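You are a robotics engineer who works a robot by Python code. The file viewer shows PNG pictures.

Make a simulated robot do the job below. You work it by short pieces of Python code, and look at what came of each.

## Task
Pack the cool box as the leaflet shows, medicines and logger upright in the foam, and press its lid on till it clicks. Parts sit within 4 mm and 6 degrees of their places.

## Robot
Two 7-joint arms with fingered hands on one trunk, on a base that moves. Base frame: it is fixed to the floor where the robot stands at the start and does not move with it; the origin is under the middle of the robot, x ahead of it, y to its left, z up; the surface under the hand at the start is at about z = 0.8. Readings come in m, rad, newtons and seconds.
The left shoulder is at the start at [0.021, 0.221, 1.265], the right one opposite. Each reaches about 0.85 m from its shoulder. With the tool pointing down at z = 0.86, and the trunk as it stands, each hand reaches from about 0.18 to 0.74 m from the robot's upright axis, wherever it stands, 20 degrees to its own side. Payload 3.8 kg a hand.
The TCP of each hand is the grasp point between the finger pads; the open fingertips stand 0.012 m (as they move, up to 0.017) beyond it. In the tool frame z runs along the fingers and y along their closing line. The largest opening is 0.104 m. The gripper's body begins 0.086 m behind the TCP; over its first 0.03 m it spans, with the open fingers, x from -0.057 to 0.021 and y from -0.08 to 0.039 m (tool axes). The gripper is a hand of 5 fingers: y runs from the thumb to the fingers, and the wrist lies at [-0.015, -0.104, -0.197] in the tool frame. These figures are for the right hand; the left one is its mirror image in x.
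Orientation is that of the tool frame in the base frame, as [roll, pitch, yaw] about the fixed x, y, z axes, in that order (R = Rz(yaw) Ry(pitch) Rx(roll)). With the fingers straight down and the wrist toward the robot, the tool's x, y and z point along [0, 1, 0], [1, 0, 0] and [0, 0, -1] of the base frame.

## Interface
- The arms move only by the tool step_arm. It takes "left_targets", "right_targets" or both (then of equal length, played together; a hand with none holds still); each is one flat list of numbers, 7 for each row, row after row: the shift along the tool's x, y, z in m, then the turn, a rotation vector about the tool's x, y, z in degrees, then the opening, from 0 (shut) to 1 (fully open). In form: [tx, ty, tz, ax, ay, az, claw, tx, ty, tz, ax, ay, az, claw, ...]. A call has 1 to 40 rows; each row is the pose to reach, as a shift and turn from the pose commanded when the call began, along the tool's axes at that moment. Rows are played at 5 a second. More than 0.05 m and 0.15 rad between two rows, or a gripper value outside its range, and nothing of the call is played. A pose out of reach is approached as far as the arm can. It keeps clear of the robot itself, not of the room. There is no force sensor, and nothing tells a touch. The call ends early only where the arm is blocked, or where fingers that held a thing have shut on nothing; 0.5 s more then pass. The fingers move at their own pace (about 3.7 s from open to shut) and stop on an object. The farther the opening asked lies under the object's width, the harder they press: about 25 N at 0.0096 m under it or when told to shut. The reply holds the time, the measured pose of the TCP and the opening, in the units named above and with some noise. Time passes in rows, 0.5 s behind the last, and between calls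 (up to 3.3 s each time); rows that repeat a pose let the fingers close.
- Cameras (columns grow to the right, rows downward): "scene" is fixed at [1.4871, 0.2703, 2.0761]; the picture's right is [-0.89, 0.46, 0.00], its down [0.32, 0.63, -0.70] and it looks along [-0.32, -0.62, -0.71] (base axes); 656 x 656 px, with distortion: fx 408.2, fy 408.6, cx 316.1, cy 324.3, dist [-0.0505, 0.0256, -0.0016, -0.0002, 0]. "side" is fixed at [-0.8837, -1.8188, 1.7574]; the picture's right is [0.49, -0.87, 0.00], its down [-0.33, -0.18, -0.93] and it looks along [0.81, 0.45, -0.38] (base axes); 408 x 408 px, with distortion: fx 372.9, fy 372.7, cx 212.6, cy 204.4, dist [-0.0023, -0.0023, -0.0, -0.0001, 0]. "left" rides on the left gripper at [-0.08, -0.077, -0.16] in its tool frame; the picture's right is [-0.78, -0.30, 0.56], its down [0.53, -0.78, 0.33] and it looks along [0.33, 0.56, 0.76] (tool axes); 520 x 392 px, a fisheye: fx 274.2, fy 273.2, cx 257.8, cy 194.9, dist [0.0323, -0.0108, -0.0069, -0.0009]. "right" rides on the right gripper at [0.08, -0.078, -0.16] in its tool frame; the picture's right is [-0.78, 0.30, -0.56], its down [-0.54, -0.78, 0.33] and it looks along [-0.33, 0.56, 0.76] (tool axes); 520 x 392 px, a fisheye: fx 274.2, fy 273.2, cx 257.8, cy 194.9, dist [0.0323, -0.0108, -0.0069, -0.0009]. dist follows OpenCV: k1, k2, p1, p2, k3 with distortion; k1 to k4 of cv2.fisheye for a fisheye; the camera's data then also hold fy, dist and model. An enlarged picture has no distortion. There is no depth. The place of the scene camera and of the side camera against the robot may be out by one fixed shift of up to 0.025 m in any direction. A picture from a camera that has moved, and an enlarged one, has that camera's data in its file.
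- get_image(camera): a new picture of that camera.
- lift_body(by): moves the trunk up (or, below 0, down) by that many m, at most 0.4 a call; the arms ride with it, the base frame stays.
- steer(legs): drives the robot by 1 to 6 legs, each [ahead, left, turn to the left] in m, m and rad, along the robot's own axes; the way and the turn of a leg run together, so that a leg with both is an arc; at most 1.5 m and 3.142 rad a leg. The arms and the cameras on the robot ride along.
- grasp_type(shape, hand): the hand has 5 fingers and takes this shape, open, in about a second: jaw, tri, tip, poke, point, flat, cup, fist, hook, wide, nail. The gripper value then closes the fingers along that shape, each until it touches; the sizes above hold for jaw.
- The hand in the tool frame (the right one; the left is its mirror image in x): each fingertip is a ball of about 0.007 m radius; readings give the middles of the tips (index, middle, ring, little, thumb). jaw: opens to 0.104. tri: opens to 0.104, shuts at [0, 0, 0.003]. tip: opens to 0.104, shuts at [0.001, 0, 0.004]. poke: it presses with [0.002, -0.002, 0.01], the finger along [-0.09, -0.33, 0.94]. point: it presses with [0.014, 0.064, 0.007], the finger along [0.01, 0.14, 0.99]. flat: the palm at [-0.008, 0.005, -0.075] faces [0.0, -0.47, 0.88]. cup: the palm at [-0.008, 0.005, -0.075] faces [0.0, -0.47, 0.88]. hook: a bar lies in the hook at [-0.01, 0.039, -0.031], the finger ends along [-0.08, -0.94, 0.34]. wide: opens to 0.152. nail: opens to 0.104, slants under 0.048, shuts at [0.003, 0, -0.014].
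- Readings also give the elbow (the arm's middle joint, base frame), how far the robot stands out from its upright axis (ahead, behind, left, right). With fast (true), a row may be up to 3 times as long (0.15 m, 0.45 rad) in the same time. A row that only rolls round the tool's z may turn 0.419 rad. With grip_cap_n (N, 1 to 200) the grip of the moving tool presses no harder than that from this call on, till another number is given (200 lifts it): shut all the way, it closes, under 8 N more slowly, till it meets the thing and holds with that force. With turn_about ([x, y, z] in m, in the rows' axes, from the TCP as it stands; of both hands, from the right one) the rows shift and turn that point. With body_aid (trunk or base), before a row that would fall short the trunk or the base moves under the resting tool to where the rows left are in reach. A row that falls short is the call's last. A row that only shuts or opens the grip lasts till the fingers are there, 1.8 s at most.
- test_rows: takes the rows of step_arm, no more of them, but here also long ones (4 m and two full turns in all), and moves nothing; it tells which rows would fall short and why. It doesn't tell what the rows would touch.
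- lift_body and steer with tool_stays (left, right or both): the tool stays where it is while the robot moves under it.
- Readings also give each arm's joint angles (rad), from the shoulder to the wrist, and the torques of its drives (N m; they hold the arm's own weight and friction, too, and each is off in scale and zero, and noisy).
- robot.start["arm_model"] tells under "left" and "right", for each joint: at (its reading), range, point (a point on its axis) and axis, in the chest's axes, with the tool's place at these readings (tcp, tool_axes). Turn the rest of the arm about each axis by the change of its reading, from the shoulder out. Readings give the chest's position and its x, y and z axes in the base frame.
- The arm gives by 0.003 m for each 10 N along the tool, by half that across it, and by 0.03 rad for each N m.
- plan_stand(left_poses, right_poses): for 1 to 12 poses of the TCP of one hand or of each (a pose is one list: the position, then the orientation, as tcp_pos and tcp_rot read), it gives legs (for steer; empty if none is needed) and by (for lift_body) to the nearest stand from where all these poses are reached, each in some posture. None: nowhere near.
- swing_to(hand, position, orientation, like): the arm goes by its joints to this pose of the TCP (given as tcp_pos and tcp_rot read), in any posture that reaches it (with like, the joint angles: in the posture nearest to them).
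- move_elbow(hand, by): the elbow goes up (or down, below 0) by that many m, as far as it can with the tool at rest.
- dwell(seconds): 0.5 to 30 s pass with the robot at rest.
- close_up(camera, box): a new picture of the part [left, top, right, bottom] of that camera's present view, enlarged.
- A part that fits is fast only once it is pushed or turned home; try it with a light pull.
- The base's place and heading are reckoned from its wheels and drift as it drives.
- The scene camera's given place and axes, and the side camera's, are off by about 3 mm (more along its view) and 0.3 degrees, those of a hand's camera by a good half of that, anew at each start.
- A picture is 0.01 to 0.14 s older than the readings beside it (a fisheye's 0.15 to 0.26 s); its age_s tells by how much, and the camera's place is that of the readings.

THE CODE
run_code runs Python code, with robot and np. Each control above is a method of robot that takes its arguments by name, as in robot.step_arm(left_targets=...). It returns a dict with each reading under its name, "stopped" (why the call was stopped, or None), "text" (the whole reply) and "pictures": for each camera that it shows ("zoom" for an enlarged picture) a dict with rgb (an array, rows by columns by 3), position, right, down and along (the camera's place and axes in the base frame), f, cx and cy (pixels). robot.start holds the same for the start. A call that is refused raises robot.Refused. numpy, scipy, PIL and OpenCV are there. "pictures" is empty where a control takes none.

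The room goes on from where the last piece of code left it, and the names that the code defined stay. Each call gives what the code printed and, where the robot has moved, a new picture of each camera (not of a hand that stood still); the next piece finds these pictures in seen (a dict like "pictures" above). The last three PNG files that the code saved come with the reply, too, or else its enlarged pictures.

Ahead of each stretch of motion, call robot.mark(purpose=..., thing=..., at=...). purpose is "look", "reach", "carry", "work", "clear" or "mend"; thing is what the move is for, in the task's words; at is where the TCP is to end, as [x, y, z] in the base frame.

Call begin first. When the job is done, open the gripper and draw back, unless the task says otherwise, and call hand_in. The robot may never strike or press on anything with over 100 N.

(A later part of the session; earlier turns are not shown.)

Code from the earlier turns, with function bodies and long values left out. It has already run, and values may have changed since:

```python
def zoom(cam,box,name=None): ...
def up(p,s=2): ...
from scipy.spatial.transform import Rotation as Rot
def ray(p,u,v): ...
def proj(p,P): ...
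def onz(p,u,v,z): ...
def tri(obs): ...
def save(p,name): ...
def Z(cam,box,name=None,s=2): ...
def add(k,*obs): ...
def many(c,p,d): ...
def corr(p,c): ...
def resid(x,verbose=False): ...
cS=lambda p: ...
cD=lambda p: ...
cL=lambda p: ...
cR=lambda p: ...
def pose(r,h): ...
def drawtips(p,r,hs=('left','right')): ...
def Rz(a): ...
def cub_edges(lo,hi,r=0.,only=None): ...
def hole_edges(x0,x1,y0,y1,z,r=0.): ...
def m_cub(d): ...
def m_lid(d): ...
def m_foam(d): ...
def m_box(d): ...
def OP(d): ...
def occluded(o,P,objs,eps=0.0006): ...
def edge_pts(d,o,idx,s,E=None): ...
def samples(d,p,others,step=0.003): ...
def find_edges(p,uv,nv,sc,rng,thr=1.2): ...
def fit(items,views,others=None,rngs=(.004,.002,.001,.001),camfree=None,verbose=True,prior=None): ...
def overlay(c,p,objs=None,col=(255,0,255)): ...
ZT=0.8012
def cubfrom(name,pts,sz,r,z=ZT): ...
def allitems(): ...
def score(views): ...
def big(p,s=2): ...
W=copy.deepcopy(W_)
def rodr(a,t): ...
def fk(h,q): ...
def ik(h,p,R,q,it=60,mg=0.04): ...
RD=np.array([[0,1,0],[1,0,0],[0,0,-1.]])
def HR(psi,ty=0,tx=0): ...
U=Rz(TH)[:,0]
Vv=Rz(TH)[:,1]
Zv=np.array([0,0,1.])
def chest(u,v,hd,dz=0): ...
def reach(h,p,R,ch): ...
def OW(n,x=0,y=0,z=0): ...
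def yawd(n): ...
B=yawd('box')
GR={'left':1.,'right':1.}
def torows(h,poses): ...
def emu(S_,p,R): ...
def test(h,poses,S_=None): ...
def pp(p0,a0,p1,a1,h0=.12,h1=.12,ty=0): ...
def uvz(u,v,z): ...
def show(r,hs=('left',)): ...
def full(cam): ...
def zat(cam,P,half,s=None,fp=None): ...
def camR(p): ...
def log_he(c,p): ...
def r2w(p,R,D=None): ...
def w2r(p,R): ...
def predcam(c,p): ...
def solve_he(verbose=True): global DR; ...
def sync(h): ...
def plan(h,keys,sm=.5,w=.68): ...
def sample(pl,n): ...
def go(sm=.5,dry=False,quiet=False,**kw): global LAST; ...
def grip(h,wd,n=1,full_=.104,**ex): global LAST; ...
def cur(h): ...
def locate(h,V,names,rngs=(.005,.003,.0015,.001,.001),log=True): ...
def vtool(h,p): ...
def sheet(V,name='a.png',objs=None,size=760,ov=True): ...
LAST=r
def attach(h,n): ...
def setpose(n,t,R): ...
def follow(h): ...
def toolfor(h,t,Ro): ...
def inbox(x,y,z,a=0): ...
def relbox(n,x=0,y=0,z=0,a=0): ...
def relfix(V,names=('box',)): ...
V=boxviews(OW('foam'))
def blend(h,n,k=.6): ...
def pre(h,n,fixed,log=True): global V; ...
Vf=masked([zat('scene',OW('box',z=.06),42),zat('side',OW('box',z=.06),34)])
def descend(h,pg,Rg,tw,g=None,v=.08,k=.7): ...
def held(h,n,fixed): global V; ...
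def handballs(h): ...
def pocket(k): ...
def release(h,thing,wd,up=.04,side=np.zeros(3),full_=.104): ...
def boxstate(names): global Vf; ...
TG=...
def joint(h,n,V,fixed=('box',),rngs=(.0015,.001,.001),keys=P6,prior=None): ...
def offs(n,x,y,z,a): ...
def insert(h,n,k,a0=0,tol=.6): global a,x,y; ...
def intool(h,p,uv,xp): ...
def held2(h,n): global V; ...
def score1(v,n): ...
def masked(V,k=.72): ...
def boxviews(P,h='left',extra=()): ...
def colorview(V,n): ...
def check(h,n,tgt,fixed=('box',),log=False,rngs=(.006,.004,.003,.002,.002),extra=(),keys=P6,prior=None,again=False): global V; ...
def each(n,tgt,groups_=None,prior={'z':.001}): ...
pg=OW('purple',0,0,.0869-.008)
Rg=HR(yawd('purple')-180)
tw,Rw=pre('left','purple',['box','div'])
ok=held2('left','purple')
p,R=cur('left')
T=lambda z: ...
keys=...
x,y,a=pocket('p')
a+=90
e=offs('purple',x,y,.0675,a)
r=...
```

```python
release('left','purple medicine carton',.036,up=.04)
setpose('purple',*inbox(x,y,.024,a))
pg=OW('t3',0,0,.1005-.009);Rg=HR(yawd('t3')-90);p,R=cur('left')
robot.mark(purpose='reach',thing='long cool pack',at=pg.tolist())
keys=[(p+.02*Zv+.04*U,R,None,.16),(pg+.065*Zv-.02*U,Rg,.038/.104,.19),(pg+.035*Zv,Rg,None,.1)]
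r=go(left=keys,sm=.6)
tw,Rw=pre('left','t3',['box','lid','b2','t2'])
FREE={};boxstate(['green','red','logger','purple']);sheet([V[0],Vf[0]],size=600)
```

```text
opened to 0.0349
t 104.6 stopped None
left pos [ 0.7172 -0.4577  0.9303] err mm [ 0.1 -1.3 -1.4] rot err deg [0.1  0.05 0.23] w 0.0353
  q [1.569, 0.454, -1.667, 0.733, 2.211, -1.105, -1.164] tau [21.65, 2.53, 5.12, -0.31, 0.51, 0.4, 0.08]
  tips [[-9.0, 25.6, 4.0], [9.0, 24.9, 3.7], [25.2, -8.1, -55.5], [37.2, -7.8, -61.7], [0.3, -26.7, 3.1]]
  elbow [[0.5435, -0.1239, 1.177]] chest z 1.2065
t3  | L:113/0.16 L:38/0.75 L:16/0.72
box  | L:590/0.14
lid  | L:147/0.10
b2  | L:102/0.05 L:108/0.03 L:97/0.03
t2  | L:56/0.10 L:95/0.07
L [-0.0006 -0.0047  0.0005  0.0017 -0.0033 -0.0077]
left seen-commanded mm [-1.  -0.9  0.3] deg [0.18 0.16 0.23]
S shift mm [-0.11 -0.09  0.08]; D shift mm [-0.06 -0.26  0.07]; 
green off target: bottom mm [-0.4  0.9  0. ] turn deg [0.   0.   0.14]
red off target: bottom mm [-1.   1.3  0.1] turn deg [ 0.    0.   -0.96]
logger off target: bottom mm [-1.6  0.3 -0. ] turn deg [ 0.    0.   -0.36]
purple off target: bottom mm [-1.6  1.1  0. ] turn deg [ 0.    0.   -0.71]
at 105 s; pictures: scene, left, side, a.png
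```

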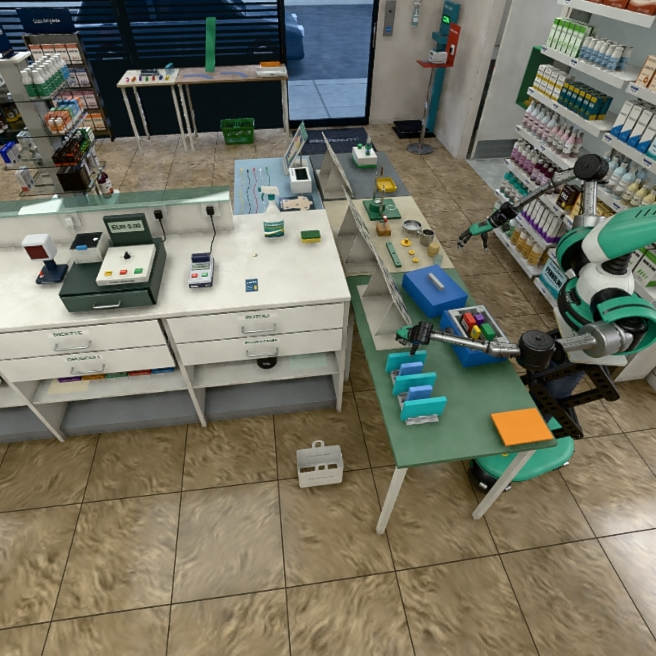

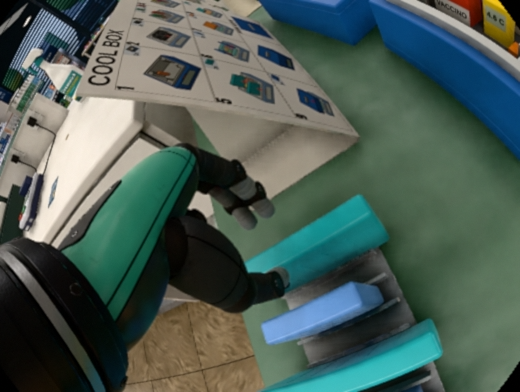

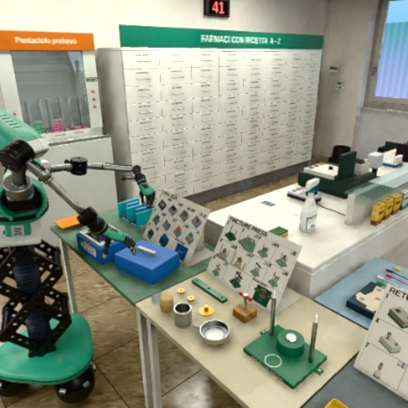

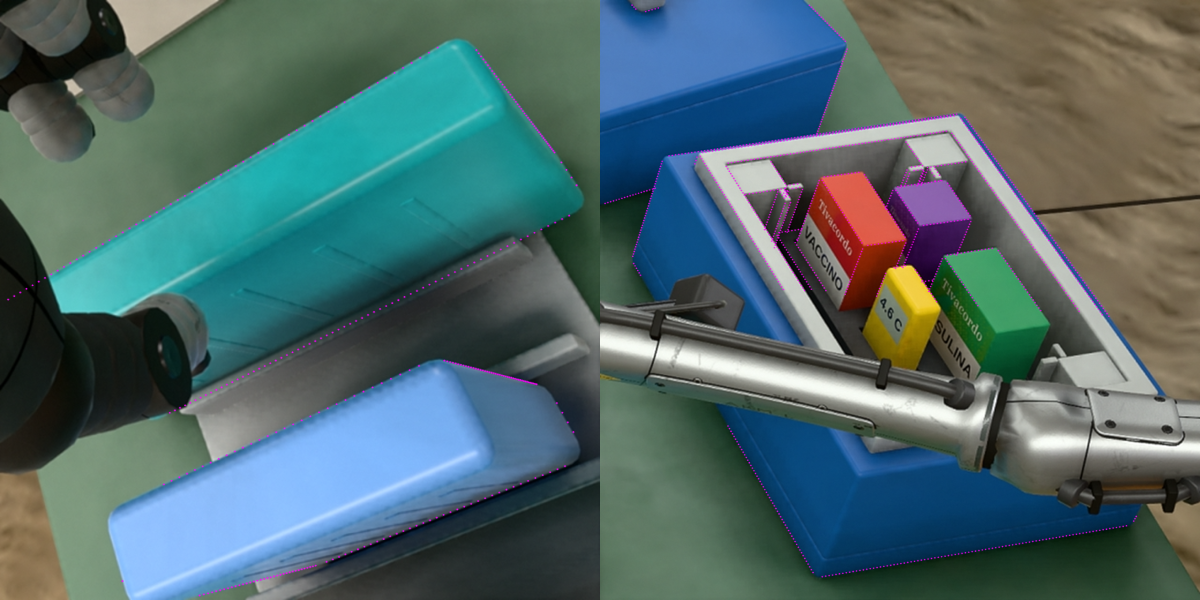

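```python
descend('left',pg,Rg,tw,.034/.104)
r=grip('left',.010,2,grip_cap_n=14);tau0=np.array(r['left_joint torques'])
ok=held2('left','t3')
assert ok and .014<r['left_grip_width']<.022
TG.update(t3=(.059,0,.02,90),t2=(-.059,0,.02,-90),b2=(0,-.089,.02,0),b1=(0,.089,.02,0))
x,y,_,a=TG['t3'];p,R=cur('left');T=lambda z:toolfor('left',*inbox(x,y,z,a))
robot.mark(purpose='carry',thing='long cool pack',at=T(.02)[0].tolist())
keys=[(p+.045*Zv,R,None,.08),(p+.13*Zv-.06*U,R,None,.15),(uvz(.64,-.25,1.035),HR(-50),None,.15),(*T(.135),None,.15),(*T(.110),None,.06)]
r=go(left=keys,sm=.5)
check('left','t3',(x,y,.110,a),fixed=('box',),log=True);sheet([V[0],V[4]],size=600,objs=[W['t3']])
```

```text
t 107.4 stopped None
left pos [ 0.7178 -0.4553  0.8969] err mm [-0.1  0.5  0.5] rot err deg [ 0.08 -0.01  0.34] w 0.0186
  q [1.515, 0.417, -1.693, 0.66, 2.253, -1.072, -1.236] tau [21.53, 2.01, 4.87, -1.14, 0.6, 0.42, 0.17]
  tips [[-8.7, 15.1, 3.4], [8.8, 14.4, 3.3], [24.8, -7.1, -63.2], [35.9, -7.0, -68.7], [-0.1, -15.3, 2.0]]
t3 x=716.5(0.1) y=-461.4(0.1) yaw=-19.3(0.1) | D:99/0.20 S:88/0.07
moved mm [0.1 0.2 0. ]
edge share 0.9166666666666666
t 112.5 stopped None
left pos [ 0.4273 -0.4668  1.0024] err mm [ 1.6 -0.1 -0. ] rot err deg [ 0.1  -0.05 -0.02] w 0.0184
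  q [2.197, 0.183, -2.021, 1.986, 1.37, -1.395, 2.159] tau [16.49, 4.14, 5.23, -3.3, -0.86, -0.37, 0.21]
  tips [[-8.7, 15.1, 3.4], [8.8, 14.4, 3.3], [26.9, -4.6, -64.7], [37.4, -4.9, -71.3], [-0.1, -15.3, 2.0]]
  elbow [[0.4863, -0.1742, 1.3428]] chest z 1.2059
S shift mm [ 0.02 -0.07 -0.07]; D shift mm [-0.18 -0.2  -0.03]; 
t3 x=427.0(0.1) y=-470.9(0.1) z=910.6(0.1) yaw=74.2(0.0) ex=0.0(0.1) ey=-0.2(0.1) | L:96/0.05 L:64/0.04 L:37/0.07 L:36/0.07 S:129/0.07 D:75/0.35 S:126/0.10
box  | L:34/0.13 L:258/0.22 L:656/0.18 L:247/0.11 S:860/0.12 D:310/0.14 S:268/0.14
L [-0.001  -0.0008  0.0004  0.0027 -0.0009 -0.0058]
left seen-commanded mm [ 1.2  0.4 -0.7] deg [-0.11 -0.08 -0.07] in hand [-0.9  1.1 91.3] [-0.  -0.1 89.9]
t3 off target: bottom mm [ 1.7  0.2 -0.6] turn deg [ 0.05 -0.16 -0.23]
at 112 s; pictures: scene, left, side, a.png
```

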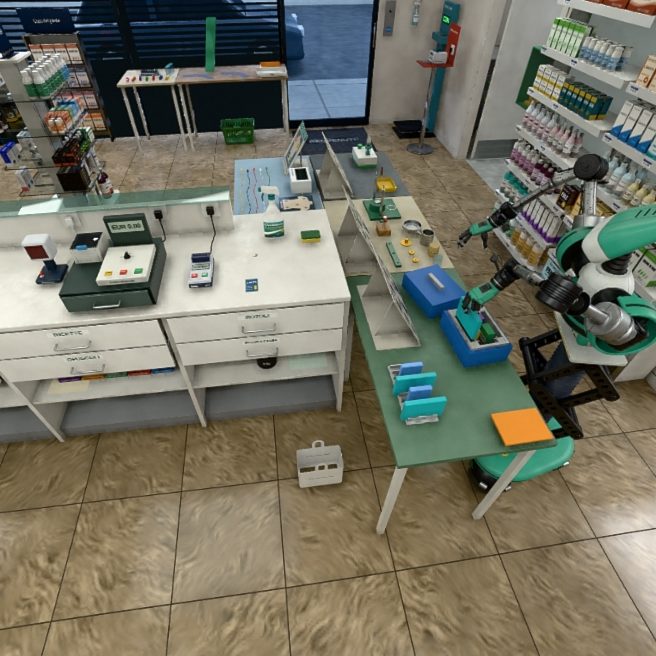

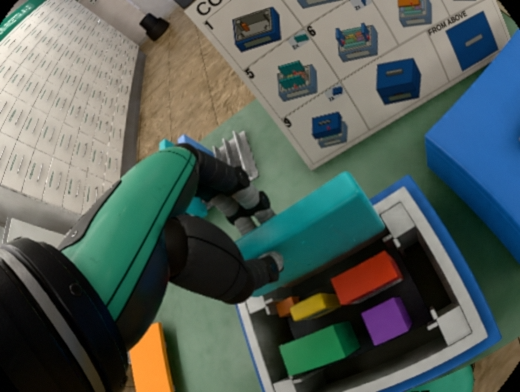

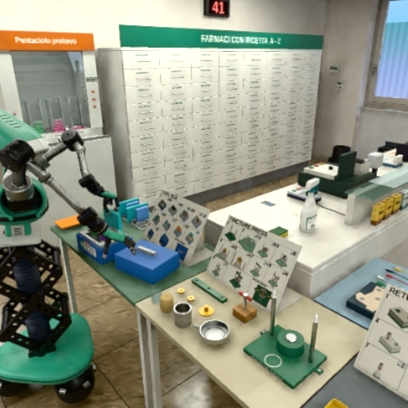

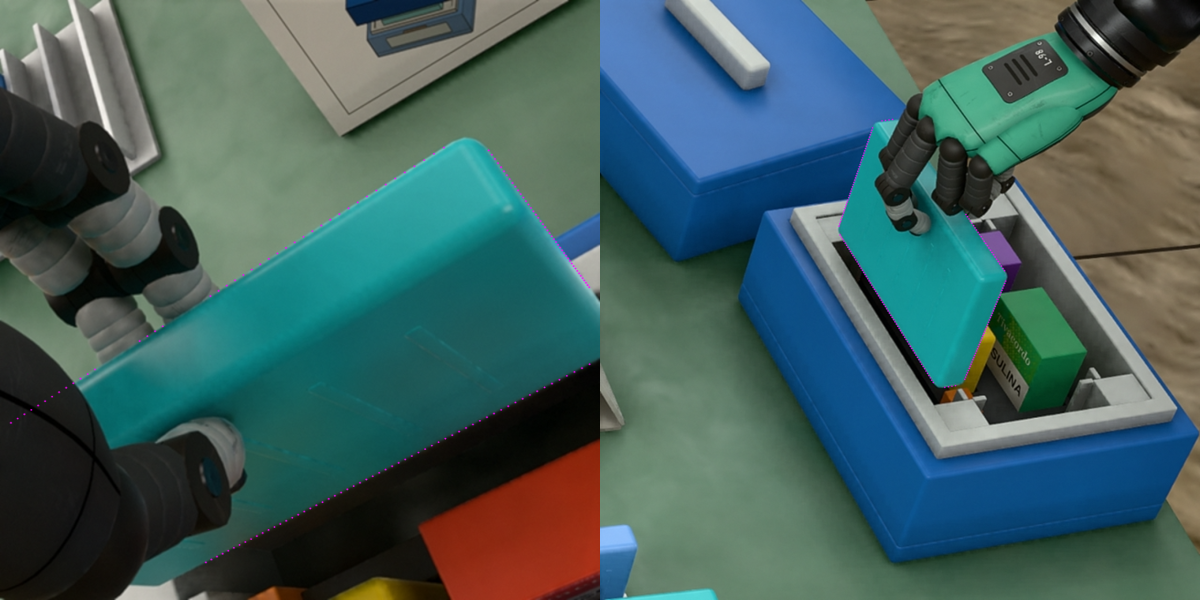

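```python
def slot(n,zend=.024):
    x,y,_,a=TG[n];T=lambda z:toolfor('left',*inbox(x,y,z,a));attach('left',n)
    go(left=[(*T(.102),None,.025)],sm=.25,quiet=True)
    check('left',n,(x,y,.102,a));e=offs(n,x,y,.102,a);print('corner error',e)
    if e.max()>1.8: return False
    blend('left',n,.7)
    go(left=([(*T(.1008),None,.008)] if e.max()>.6 else [])+[(*T(.091),None,.025)],sm=.25)
    check('left',n,(x,y,.091,a));dz=W[n]['z']-ZT-.091
    if abs(dz)>.002 or np.hypot(W[n]['ex'],W[n]['ey'])>.02: return False
    go(left=[(*T(zend+.008),None,.07),(*T(zend),None,.03)],sm=.3)
    check('left',n,(x,y,zend,a),keys=['x','y','z','yaw']);return True
print(slot('t3',.025));sheet([V[0],V[4]],size=500,objs=[W['t3']])
```

```text
S shift mm [ 0.14 -0.12 -0.17]; D shift mm [-0.22 -0.23 -0.01]; 
t3 x=424.3(0.1) y=-470.6(0.1) z=903.9(0.1) yaw=74.3(0.0) ex=-0.4(0.1) ey=0.5(0.1) | L:95/0.07 L:64/0.07 L:34/0.07 L:36/0.06 S:129/0.07 D:60/0.23 S:126/0.11
box  | L:37/0.15 L:247/0.20 L:632/0.16 L:236/0.10 S:849/0.15 D:314/0.13 S:303/0.15
L [-0.0016 -0.001  -0.0007  0.0017  0.0003 -0.0073]
left seen-commanded mm [1.2 0.9 0.2] deg [-0.19 -0.27 -0.34] in hand [-1.5  0.  91.5] [ 0.5  0.4 90.1]
t3 off target: bottom mm [-1.  -0.2  0.7] turn deg [-0.54  0.38 -0.1 ]
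corner error [1.1182 0.1832]
t 114.8 stopped None
left pos [ 0.4253 -0.4653  0.9837] err mm [0.9 1.7 0.1] rot err deg [-0.31  0.12  0.09] w 0.0175
  q [2.121, 0.182, -2.011, 1.983, 1.306, -1.428, 2.187] tau [16.39, 3.4, 5.6, -3.52, -0.91, -0.34, 0.17]
  tips [[-8.3, 14.5, 3.8], [9.1, 14.7, 3.2], [25.5, -4.9, -65.3], [37.4, -4.9, -71.3], [-0.1, -15.3, 2.0]]
  elbow [[0.4934, -0.1796, 1.3215]] chest z 1.206
S shift mm [ 0.16 -0.1  -0.19]; D shift mm [-0.22 -0.21 -0.05]; 
t3 x=424.6(0.1) y=-470.5(0.1) z=892.1(0.1) yaw=74.5(0.1) ex=0.0(0.1) ey=0.3(0.1) | L:95/0.04 L:64/0.05 L:35/0.05 L:37/0.03 S:114/0.15 D:60/0.32 S:94/0.09
box  | L:41/0.17 L:273/0.22 L:638/0.17 L:196/0.12 S:809/0.13 D:323/0.14 S:285/0.13
L [-0.0018 -0.001  -0.0022  0.004  -0.0007 -0.0055]
left seen-commanded mm [ 0.9  0.9 -0.1] deg [-0.32  0.13  0.1 ] in hand [-1.   0.3 91.5] [ 0.3 -0.  89.8]
t3 off target: bottom mm [-0.7 -0.  -0.1] turn deg [-0.04  0.27  0.1 ]
t 116.6 stopped None
left pos [ 0.4248 -0.4671  0.9179] err mm [ 0.4 -0.1  0.3] rot err deg [-0.31  0.12  0.09] w 0.0175
  q [1.904, 0.173, -2.032, 1.943, 1.101, -1.466, 2.239] tau [16.35, 2.29, 6.51, -1.67, -0.87, -0.3, 0.16]
  tips [[-8.3, 14.5, 3.8], [9.1, 14.7, 3.2], [25.5, -4.9, -65.3], [37.4, -4.9, -71.3], [-0.1, -15.3, 2.0]]
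  elbow [[0.5079, -0.1946, 1.2603]] chest z 1.2054
S shift mm [ 0.17 -0.05 -0.07]; D shift mm [-0.22 -0.22 -0.04]; 
t3 x=424.9(0.1) y=-471.0(0.1) z=826.9(0.2) yaw=74.4(0.1) | L:54/0.17 L:40/0.16 L:19/0.12 L:2/0.65 S:38/0.08 D:14/0.16 S:35/0.05
box  | L:115/0.09 L:272/0.18 L:506/0.17 L:78/0.40 S:699/0.15 D:315/0.14 S:281/0.14
L [-0.0007 -0.0011 -0.0015  0.0045 -0.0029 -0.0042]
left seen-commanded mm [0.9 0.3 0.1] deg [-0.27  0.02  0.16] in hand [-1.   0.4 90.9] [ 0.2  0.  89.6]
t3 off target: bottom mm [-0.3 -0.4  0.7] turn deg [0.   0.   0.01]
True
at 117 s; pictures: scene, left, side, a.png
```

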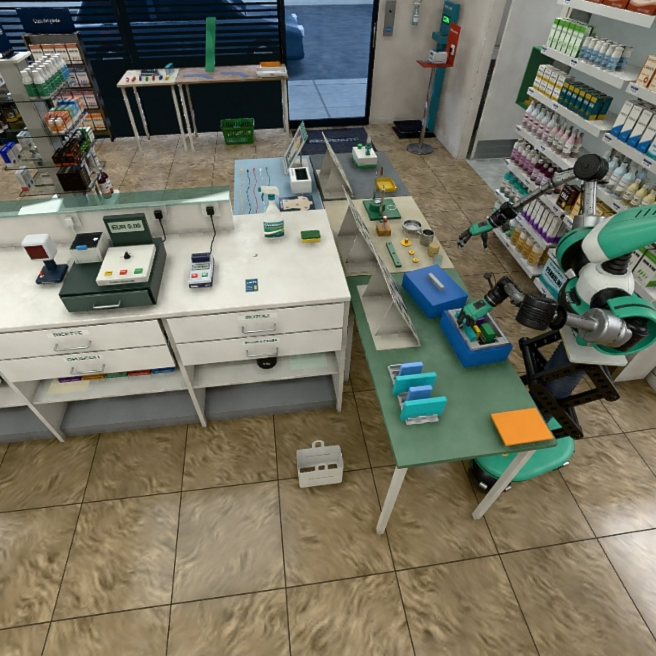

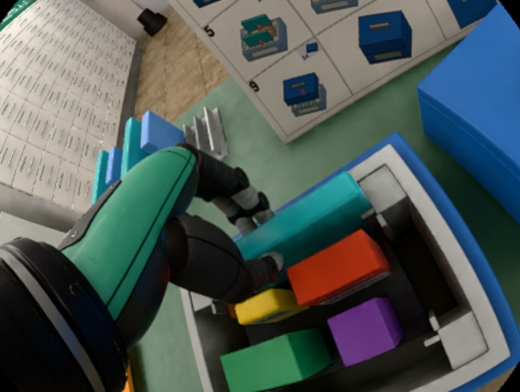

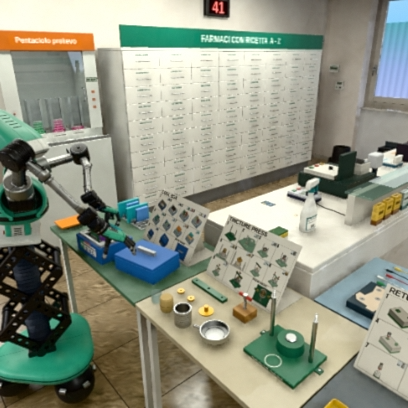

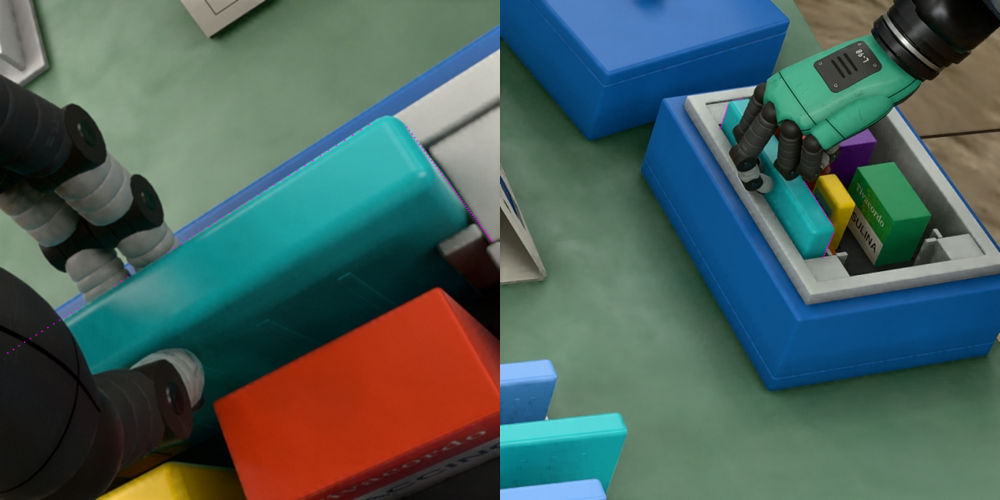

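```python
release('left','long cool pack',.026,up=.03)
setpose('t3',*inbox(*TG['t3']))
pg=OW('t2',0,0,.1005-.009);Rg=HR(yawd('t2')-90);p,R=cur('left')
robot.mark(purpose='reach',thing='long cool pack',at=pg.tolist())
keys=[(p+.015*Zv+.03*U+.02*Vv,HR(-28),None,.16),(pg+.06*Zv-.02*U,HR(yawd('t2')-86),.035/.104,.19),(pg+.033*Zv,Rg,None,.1)]
r=go(left=keys,sm=.6)
tw,Rw=pre('left','t2',['box','b1','b2','t1'])
boxstate(['red','logger','t3']);assert np.linalg.norm(tw-cur('left')[0])<.003
descend('left',pg,Rg,tw,.032/.104)
r=grip('left',.010,2,grip_cap_n=14)
ok=held2('left','t2')
assert ok and .014<r['left_grip_width']<.022
x,y,_,a=TG['t2'];p,R=cur('left');T=lambda z:toolfor('left',*inbox(x,y,z,a))
robot.mark(purpose='carry',thing='long cool pack',at=T(.02)[0].tolist())
keys=[(p+.05*Zv,R,None,.08),(p+.14*Zv-.05*U,R,None,.15),(uvz(.6,-.2,1.045),HR(-155),None,.17),(*T(.145),None,.16),(*T(.110),None,.06)]
r=go(left=keys,sm=.5)
check('left','t2',(x,y,.110,a),fixed=('box',),log=True);sheet([V[0],V[4]],size=550,objs=[W['t2'],W['t3']])
```

```text
opened to 0.0264
t 123.0 stopped None
left pos [ 0.7535 -0.3546  0.9289] err mm [ 1.2 -0.3 -0.6] rot err deg [-0.25 -0.02  0.01] w 0.0363
  q [1.621, 0.717, -1.785, 0.901, 2.339, -1.119, -1.3] tau [19.39, 2.34, 5.52, -1.04, 0.59, 0.44, 0.18]
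  tips [[-9.5, 24.9, 3.9], [7.9, 24.8, 4.9], [25.5, -7.3, -56.9], [36.6, -8.6, -61.3], [-0.3, -25.0, 2.9]]
  elbow [[0.5572, -0.0437, 1.1889]] chest z 1.2056
t2  | L:112/0.10 L:40/0.49 L:39/0.04 L:19/0.47
box  | 
b1  | L:95/0.06 L:108/0.03 L:97/0.02
b2  | L:47/0.31 L:70/0.21
t1  | L:53/0.03 L:91/0.05
L [ 0.0007 -0.0056 -0.0011 -0.0009 -0.0019 -0.0067]
left seen-commanded mm [-0.6 -1.2 -0.4] deg [-0.26  0.13  0.06]
S shift mm [-0.02 -0.01  0.18]; D shift mm [-0.05 -0.23  0.06]; 
red off target: bottom mm [-1.   1.3  0.1] turn deg [ 0.    0.   -0.97]
logger off target: bottom mm [-1.6  0.3 -0. ] turn deg [ 0.    0.   -0.29]
t3 off target: bottom mm [-0.3  0.5 -0. ] turn deg [ 0.    0.   -0.05]
t 125.8 stopped None
left pos [ 0.7543 -0.3535  0.8965] err mm [ 1.6 -0.  -0.3] rot err deg [-0.07 -0.02  0.17] w 0.0196
  q [1.548, 0.693, -1.761, 0.846, 2.337, -1.094, -1.353] tau [20.36, 2.24, 4.9, -1.33, 0.63, 0.26, 0.06]
  tips [[-8.8, 16.3, 3.1], [8.8, 15.9, 2.9], [25.1, -6.6, -63.3], [36.3, -6.6, -67.7], [-0.2, -14.4, 2.2]]
t2 x=752.3(0.2) y=-359.3(0.1) yaw=-19.5(0.1) | D:109/0.18 S:74/0.12
moved mm [0.2 0.4 0. ]
edge share 0.8414634146341463
t 131.1 stopped None
left pos [ 0.3136 -0.4371  1.0023] err mm [ 0.8 -0.4 -0.5] rot err deg [ 0.1   0.02 -0.08] w 0.0188
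  q [1.77, 0.274, -1.698, 1.665, 2.32, -1.374, -1.484] tau [17.49, 2.27, 7.38, -1.11, 1.07, 0.18, 0.04]
  tips [[-8.0, 14.9, 3.4], [8.8, 15.9, 2.9], [25.8, -5.2, -66.0], [36.4, -6.2, -69.8], [-0.2, -14.5, 1.6]]
  elbow [[0.5258, -0.1753, 1.2302]] chest z 1.2056
S shift mm [ 0.26 -0.05  0.07]; D shift mm [-0.06 -0.25 -0.07]; 
t2 x=311.9(0.1) y=-441.3(0.1) z=911.5(0.1) yaw=-106.0(0.1) ex=-1.5(0.1) ey=0.1(0.1) | L:88/0.06 L:64/0.07 L:46/0.08 L:33/0.06 S:117/0.08 D:35/0.17 S:118/0.06
box  | L:20/0.10 L:274/0.17 L:703/0.18 L:223/0.11 S:757/0.11 D:301/0.20 S:109/0.12
L [-0.0003 -0.003  -0.0015 -0.0037  0.0012 -0.0048]
left seen-commanded mm [ 0.4 -1.3  0.2] deg [ 0.01  0.02 -0.01] in hand [ 1.   0.4 91.7] [ 0.4 -1.5 89.4]
t2 off target: bottom mm [ 0.8 -2.1  0.3] turn deg [-1.48 -0.36 -0.44]
at 131 s; pictures: scene, left, side, a.png
```

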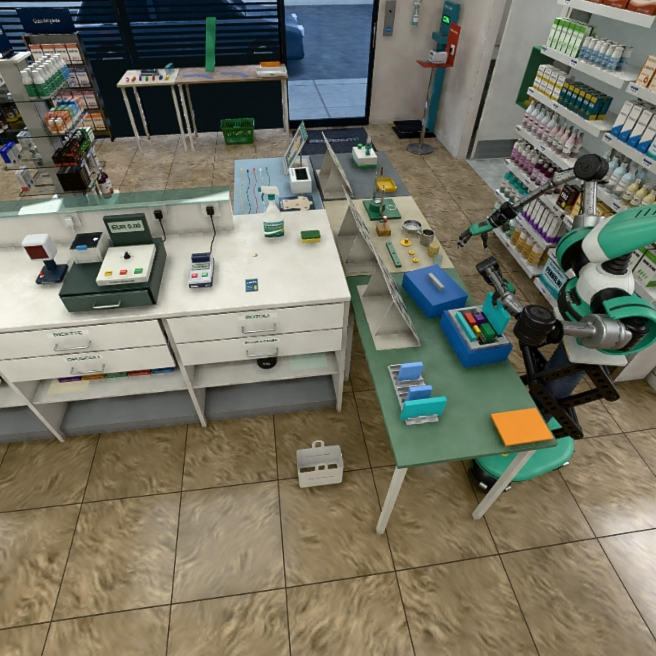

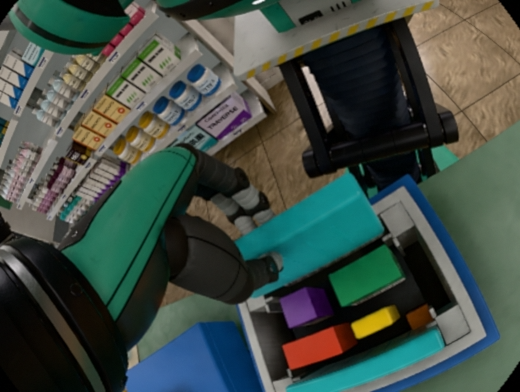

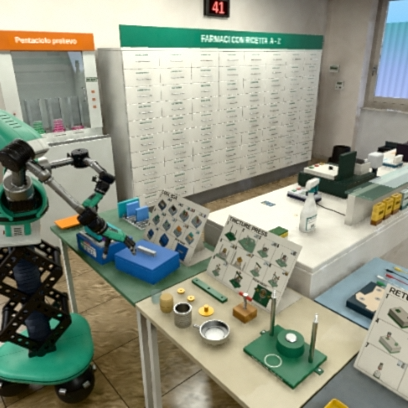

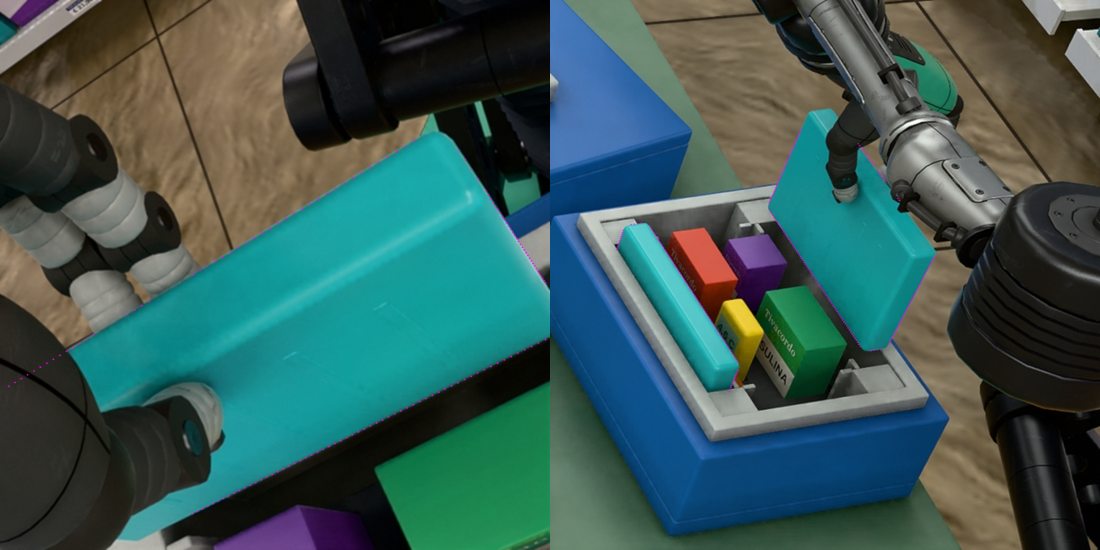

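```python
print(slot('t2',.025));sheet([V[0],V[4]],size=450,objs=[W['t2']])
```

```text
S shift mm [ 0.26 -0.04  0.1 ]; D shift mm [-0.15 -0.24 -0.14]; 
t2 x=314.2(0.1) y=-437.1(0.1) z=902.3(0.1) yaw=-107.1(0.1) ex=0.8(0.1) ey=-1.1(0.1) | L:92/0.05 L:63/0.05 L:43/0.08 L:33/0.11 S:123/0.19 D:51/0.11 S:122/0.18
box  | L:17/0.17 L:221/0.22 L:586/0.16 L:185/0.11 S:755/0.12 D:289/0.21 S:132/0.15
L [-0.0008 -0.0034 -0.0007 -0.003  -0.0029 -0.0047]
left seen-commanded mm [ 0.9 -0.7 -0.9] deg [-0.04 -0.22  0.05] in hand [-0.8 -0.9 91.6] [ 1.  -0.4 87.8]
t2 off target: bottom mm [ 1.9  2.5 -0.9] turn deg [ 1.1  -0.86 -1.51]
corner error [3.8911 2.808 ]
False
at 132 s; pictures: scene, left, side, a.png
```

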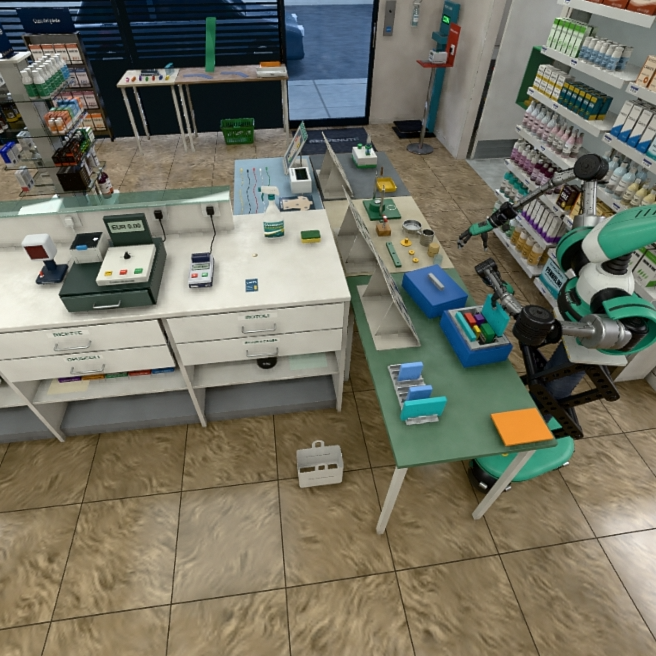

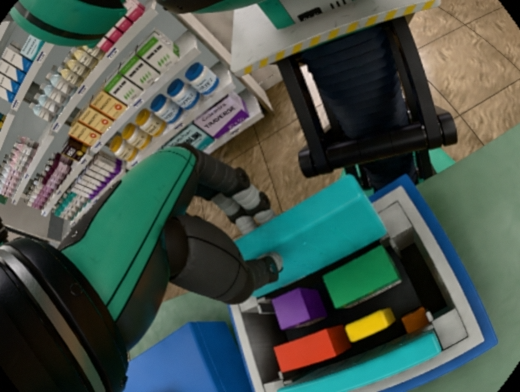

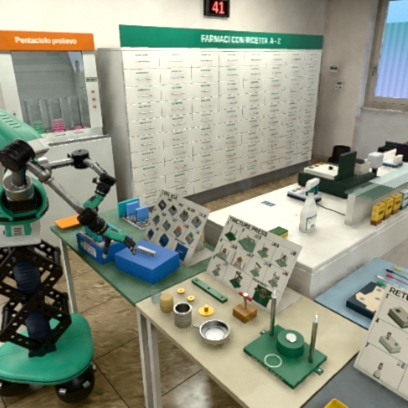

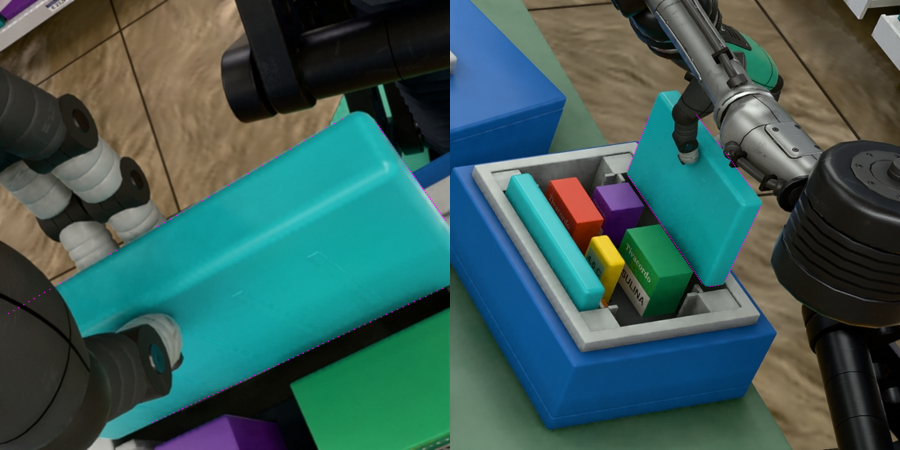

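```python
keep=OP(W['t2'])
each('t2',(x,y,.102,a),('L','S','SD'));setpose('t2',*keep);print(LAST['left_grip_width'],LAST['left_fingertips'],[p['age_s'] for c,p in V])
save(np.zeros((8,8,3),np.uint8),'a.png')
```

```text
L t2 off target: bottom mm [ 2.   2.3 -0.9] turn deg [ 0.96 -0.91 -1.36]
S t2 off target: bottom mm [ 0.7  1.8 -2. ] turn deg [ 1.35 -0.63 -1.48]
SD t2 off target: bottom mm [ 1.8  3.  -0.7] turn deg [ 1.32 -0.56 -1.51]
0.0173 [[-0.0079, 0.0148, 0.0046], [0.008, 0.016, 0.0035], [0.0252, -0.0035, -0.0646], [0.0364, -0.0062, -0.0698], [-0.0002, -0.0145, 0.0016]] [0.163, 0.163, 0.163, 0.163, 0.034, 0.038, 0.034]
at 132 s; pictures: a.png
```

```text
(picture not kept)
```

```python
print(slot('t2',.025));sheet([V[0],V[4]],size=450,objs=[W['t2']])
```

```text
S shift mm [ 0.26 -0.04  0.11]; D shift mm [-0.11 -0.25 -0.13]; 
t2 x=312.1(0.1) y=-438.2(0.1) z=903.2(0.1) yaw=-103.5(0.1) ex=0.2(0.1) ey=0.2(0.1) | L:87/0.21 L:63/0.14 L:38/0.06 L:28/0.44 S:111/0.08 D:52/0.15 S:112/0.10
box  | L:13/0.12 L:239/0.17 L:669/0.15 L:194/0.12 S:748/0.12 D:286/0.22 S:125/0.14
L [-0.0019 -0.0054 -0.0008  0.0003 -0.0015 -0.0134]
left seen-commanded mm [ 0.5 -0.3 -0.6] deg [ 0.1  -0.32 -0.24] in hand [-1.1 -1.5 91.9] [ 0.7 -0.4 90.2]
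t2 off target: bottom mm [0.2 0.8 0. ] turn deg [0.12 0.21 2.1 ]
corner error [2.9459 1.2614]
False
at 133 s; pictures: scene, side, a.png
```

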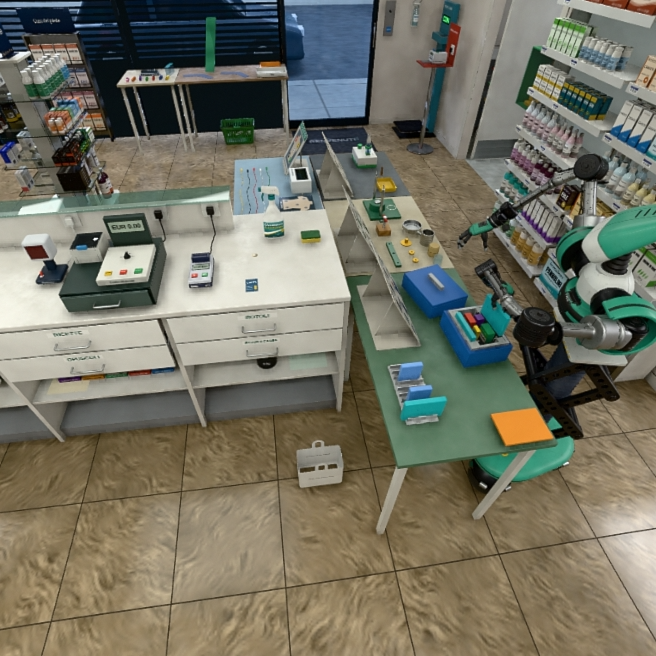

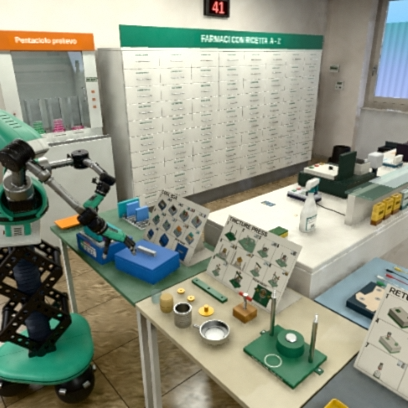

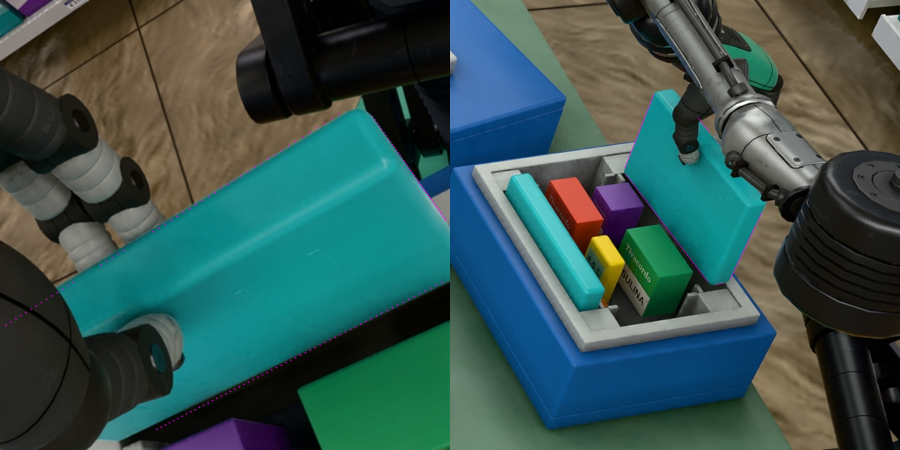

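```python
keep=OP(W['t2']);each('t2',(x,y,.102,a),('L','SD'))
tw,Rw=vtool('left',V[0][1]);setpose('t2',tw+Rw@np.array([-.0005,-.0006,.0917]),Rw@RD@Rot.from_euler('xyz',[.65,-.55,89.2],degrees=True).as_matrix());attach('left','t2')
GR['left']=.0135/.104
go(left=[(*T(.102),None,.01)],sm=.3,grip_cap_n=200)
check('left','t2',(x,y,.102,a));print(offs('t2',x,y,.102,a));keep=OP(W['t2']);each('t2',(x,y,.102,a),('L','SD'));setpose('t2',*keep)
sheet([V[0],V[4]],size=400,objs=[W['t2']])
```

```text
L t2 off target: bottom mm [-0.5  0.6  0. ] turn deg [ 0.08 -0.03  0.62]
SD t2 off target: bottom mm [0.2 1.2 0.1] turn deg [0.18 0.37 2.13]
t 133.8 stopped None
left pos [ 0.3137 -0.4368  0.9945] err mm [ 1.7  1.  -0.7] rot err deg [-0.06  0.29  0.15] w 0.018
  q [1.745, 0.276, -1.7, 1.656, 2.314, -1.365, -1.48] tau [16.35, 1.51, 7.88, -1.03, 1.17, 0.11, 0.09]
  tips [[-7.9, 14.8, 4.6], [9.0, 15.3, 2.9], [25.2, -3.5, -64.6], [36.4, -6.2, -69.8], [-1.3, -15.2, 1.9]]
  elbow [[0.5259, -0.1705, 1.2235]] chest z 1.2055
S shift mm [ 0.27 -0.03  0.11]; D shift mm [-0.14 -0.23 -0.19]; 
t2 x=310.4(0.1) y=-439.0(0.1) z=903.5(0.1) yaw=-103.6(0.1) ex=-0.2(0.1) ey=1.2(0.1) | L:88/0.08 L:65/0.18 L:46/0.17 L:34/0.06 S:113/0.10 D:53/0.25 S:112/0.08
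box  | L:13/0.08 L:280/0.20 L:691/0.17 L:188/0.11 S:748/0.12 D:281/0.21 S:127/0.13
L [ 0.0005 -0.0035 -0.0023 -0.0024  0.0002 -0.0072]
left seen-commanded mm [ 0.9 -0.7 -1. ] deg [0.15 0.27 0.21] in hand [-0.6  0.2 91.1] [ 0.1 -0.9 90.7]
t2 off target: bottom mm [-1.2 -0.3  0.3] turn deg [-0.47  1.16  1.98]
[3.8448 0.7212]
L t2 off target: bottom mm [-1.3  1.4  0.3] turn deg [0.84 1.29 1.67]
SD t2 off target: bottom mm [-1.5 -0.9  0. ] turn deg [-0.72  1.23  1.95]
at 134 s; pictures: scene, side, a.png
```

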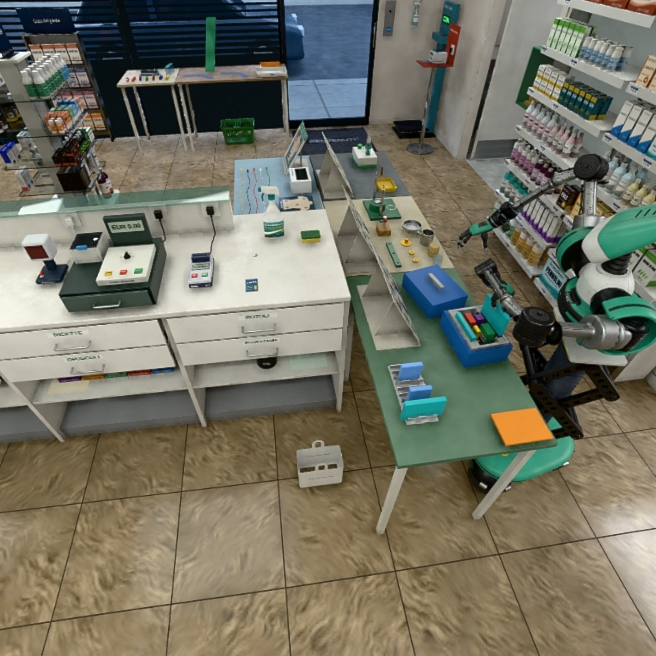

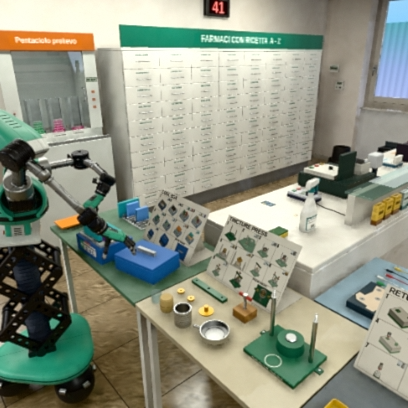

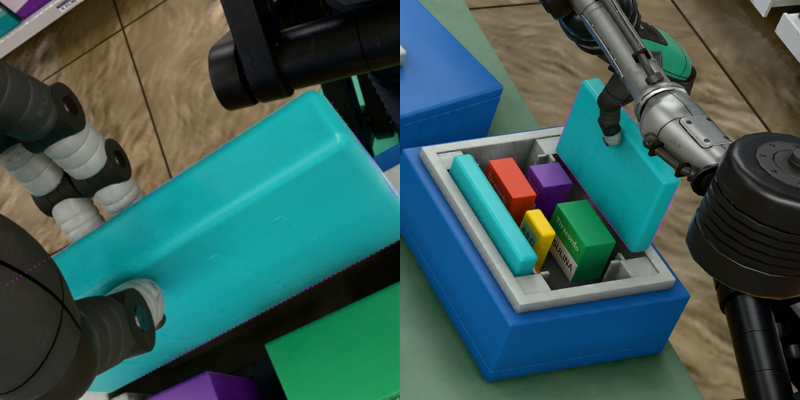

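```python
tw,Rw=vtool('left',V[0][1]);setpose('t2',tw+Rw@np.array([-.0007,-.0003,.0914]),Rw@RD@Rot.from_euler('xyz',[.45,-.55,89.9],degrees=True).as_matrix());attach('left','t2')
T2=lambda dx,dy,z:toolfor('left',*inbox(x+dx,y+dy,z,a))
go(left=[(*T2(.0025,0,.1005),None,.01),(*T2(.0025,0,.0975),None,.008),(*T2(-.0005,0,.0967),None,.005),(*T2(-.0003,0,.0935),None,.004)],sm=.2)
check('left','t2',(x,y,.0935,a));print(offs('t2',x,y,.0935,a));keep=OP(W['t2']);each('t2',(x,y,.0935,a),('L','SD'));setpose('t2',*keep)
sheet([V[1],V[6]],size=550,objs=[W['t2']])
```

```text
t 136.7 stopped None
left pos [ 0.3111 -0.4381  0.9863] err mm [-0.1 -0.7 -0.5] rot err deg [ 0.14  0.03 -0.14] w 0.0141
  q [1.735, 0.262, -1.707, 1.655, 2.292, -1.368, -1.492] tau [17.44, 2.12, 7.94, -0.86, 1.0, 0.14, 0.08]
  tips [[-7.9, 14.8, 4.6], [8.8, 14.4, 3.9], [25.1, -4.8, -64.0], [37.1, -6.8, -68.9], [-0.1, -15.9, 3.3]]
  elbow [[0.5272, -0.1764, 1.221]] chest z 1.2055
S shift mm [ 0.12 -0.    0.15]; D shift mm [-0.17 -0.2  -0.24]; 
t2 x=311.8(0.1) y=-439.5(0.1) z=893.7(0.2) yaw=-106.5(0.1) ex=-0.1(0.1) ey=-0.1(0.1) | L:96/0.09 L:64/0.07 L:42/0.04 L:36/0.11 S:97/0.15 D:30/0.66 S:99/0.08
box  | L:20/0.11 L:235/0.19 L:598/0.16 L:191/0.10 S:763/0.10 D:282/0.16 S:154/0.12
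L [-0.0003 -0.0043 -0.0021 -0.0034  0.0004 -0.0058]
left seen-commanded mm [ 0.4 -1.  -0.7] deg [ 0.02  0.02 -0.11] in hand [-0.8 -0.8 92.6] [ 0.3 -0.5 89.2]
t2 off target: bottom mm [ 0.3 -0.4 -1. ] turn deg [-0.04 -0.11 -0.98]
[1.5348 0.6103]
L t2 off target: bottom mm [ 0.3 -0.5 -1. ] turn deg [-0.06 -0.07 -0.79]
SD t2 off target: bottom mm [0.8 0.1 0.2] turn deg [-0.65  0.38 -1.  ]
at 137 s; pictures: scene, left, side, a.png
```

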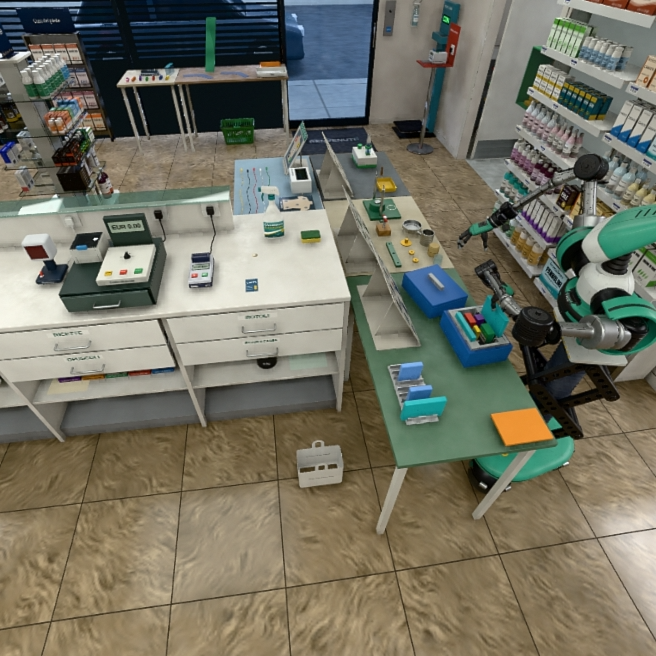

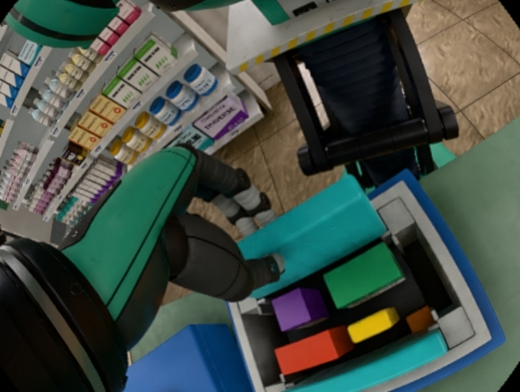

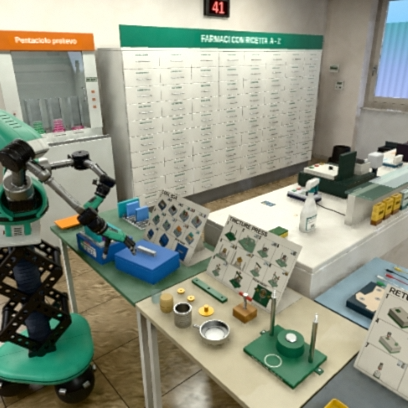

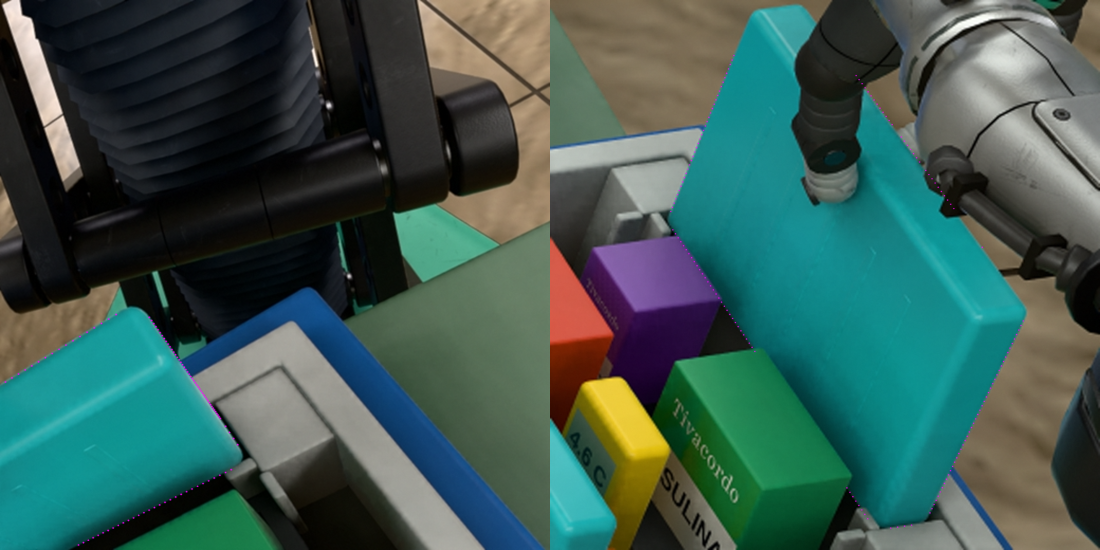

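```python
r=go(left=[(*T(.085),None,.025),(*T(.035),None,.06),(*T(.027),None,.03)],sm=.3)
check('left','t2',(x,y,.027,a),keys=['x','y','z','yaw'])
assert abs(W['t2']['z']-ZT-.027)<.004
release('left','long cool pack',.026,up=.03)
setpose('t2',*inbox(*TG['t2']))
pg=OW('b2',0,0,.1005-.011);Rg=HR(yawd('b2')-90);p,R=cur('left')
robot.mark(purpose='reach',thing='short cool pack',at=pg.tolist())
keys=[(p+.015*Zv+.03*U+.01*Vv,HR(B-170),None,.16),(pg+.065*Zv-.02*U,HR(yawd('b2')-94),.038/.104,.19),(pg+.035*Zv,Rg,None,.1)]
r=go(left=keys,sm=.6)
tw,Rw=pre('left','b2',['box','b1','t1'])
boxstate(['green','purple','t3','t2']);sheet([V[0],Vf[0]],size=550)
```

```text
t 139.0 stopped None
left pos [ 0.3128 -0.4385  0.9198] err mm [ 1.3 -0.9 -0.5] rot err deg [ 0.03  0.06 -0.03] w 0.0154
  q [1.649, 0.239, -1.803, 1.618, 2.224, -1.281, -1.566] tau [17.14, 2.07, 7.52, 0.36, 0.81, 0.05, 0.11]
  tips [[-7.9, 14.8, 4.6], [8.8, 14.4, 3.9], [24.6, -6.9, -59.7], [35.3, -5.7, -66.8], [-0.1, -15.9, 3.3]]
  elbow [[0.5196, -0.1808, 1.194]] chest z 1.2048
S shift mm [0.06 0.   0.22]; D shift mm [-0.1  -0.21 -0.1 ]; 
t2 x=312.4(0.2) y=-439.7(0.1) z=820.2(0.3) yaw=-105.6(0.1) | L:49/0.08 L:43/0.07 L:24/0.13 L:3/0.85 S:39/0.07 D:3/0.57 S:40/0.03
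box  | L:106/0.07 L:290/0.18 L:488/0.14 L:95/0.06 S:813/0.10 D:269/0.16 S:398/0.13
L [ 0.0006 -0.0045 -0.001  -0.0009 -0.0013 -0.0061]
left seen-commanded mm [ 1.1 -1.4 -1. ] deg [ 0.11 -0.03 -0.11] in hand [-0.7 -0.4 99.4] [ 0.2 -0.6 90.2]
t2 off target: bottom mm [ 0.9 -0.5 -8. ] turn deg [ 0.    0.   -0.05]
Traceback (most recent call last):
  File "code57", line 4, in <module>
    assert abs(W['t2']['z']-ZT-.027)<.004
           ^^^^^^^^^^^^^^^^^^^^^^^^^^^^^^
AssertionError
at 139 s; pictures: scene, left, side, 641_zoom.png, 643_zoom.png, 645_zoom.png
```

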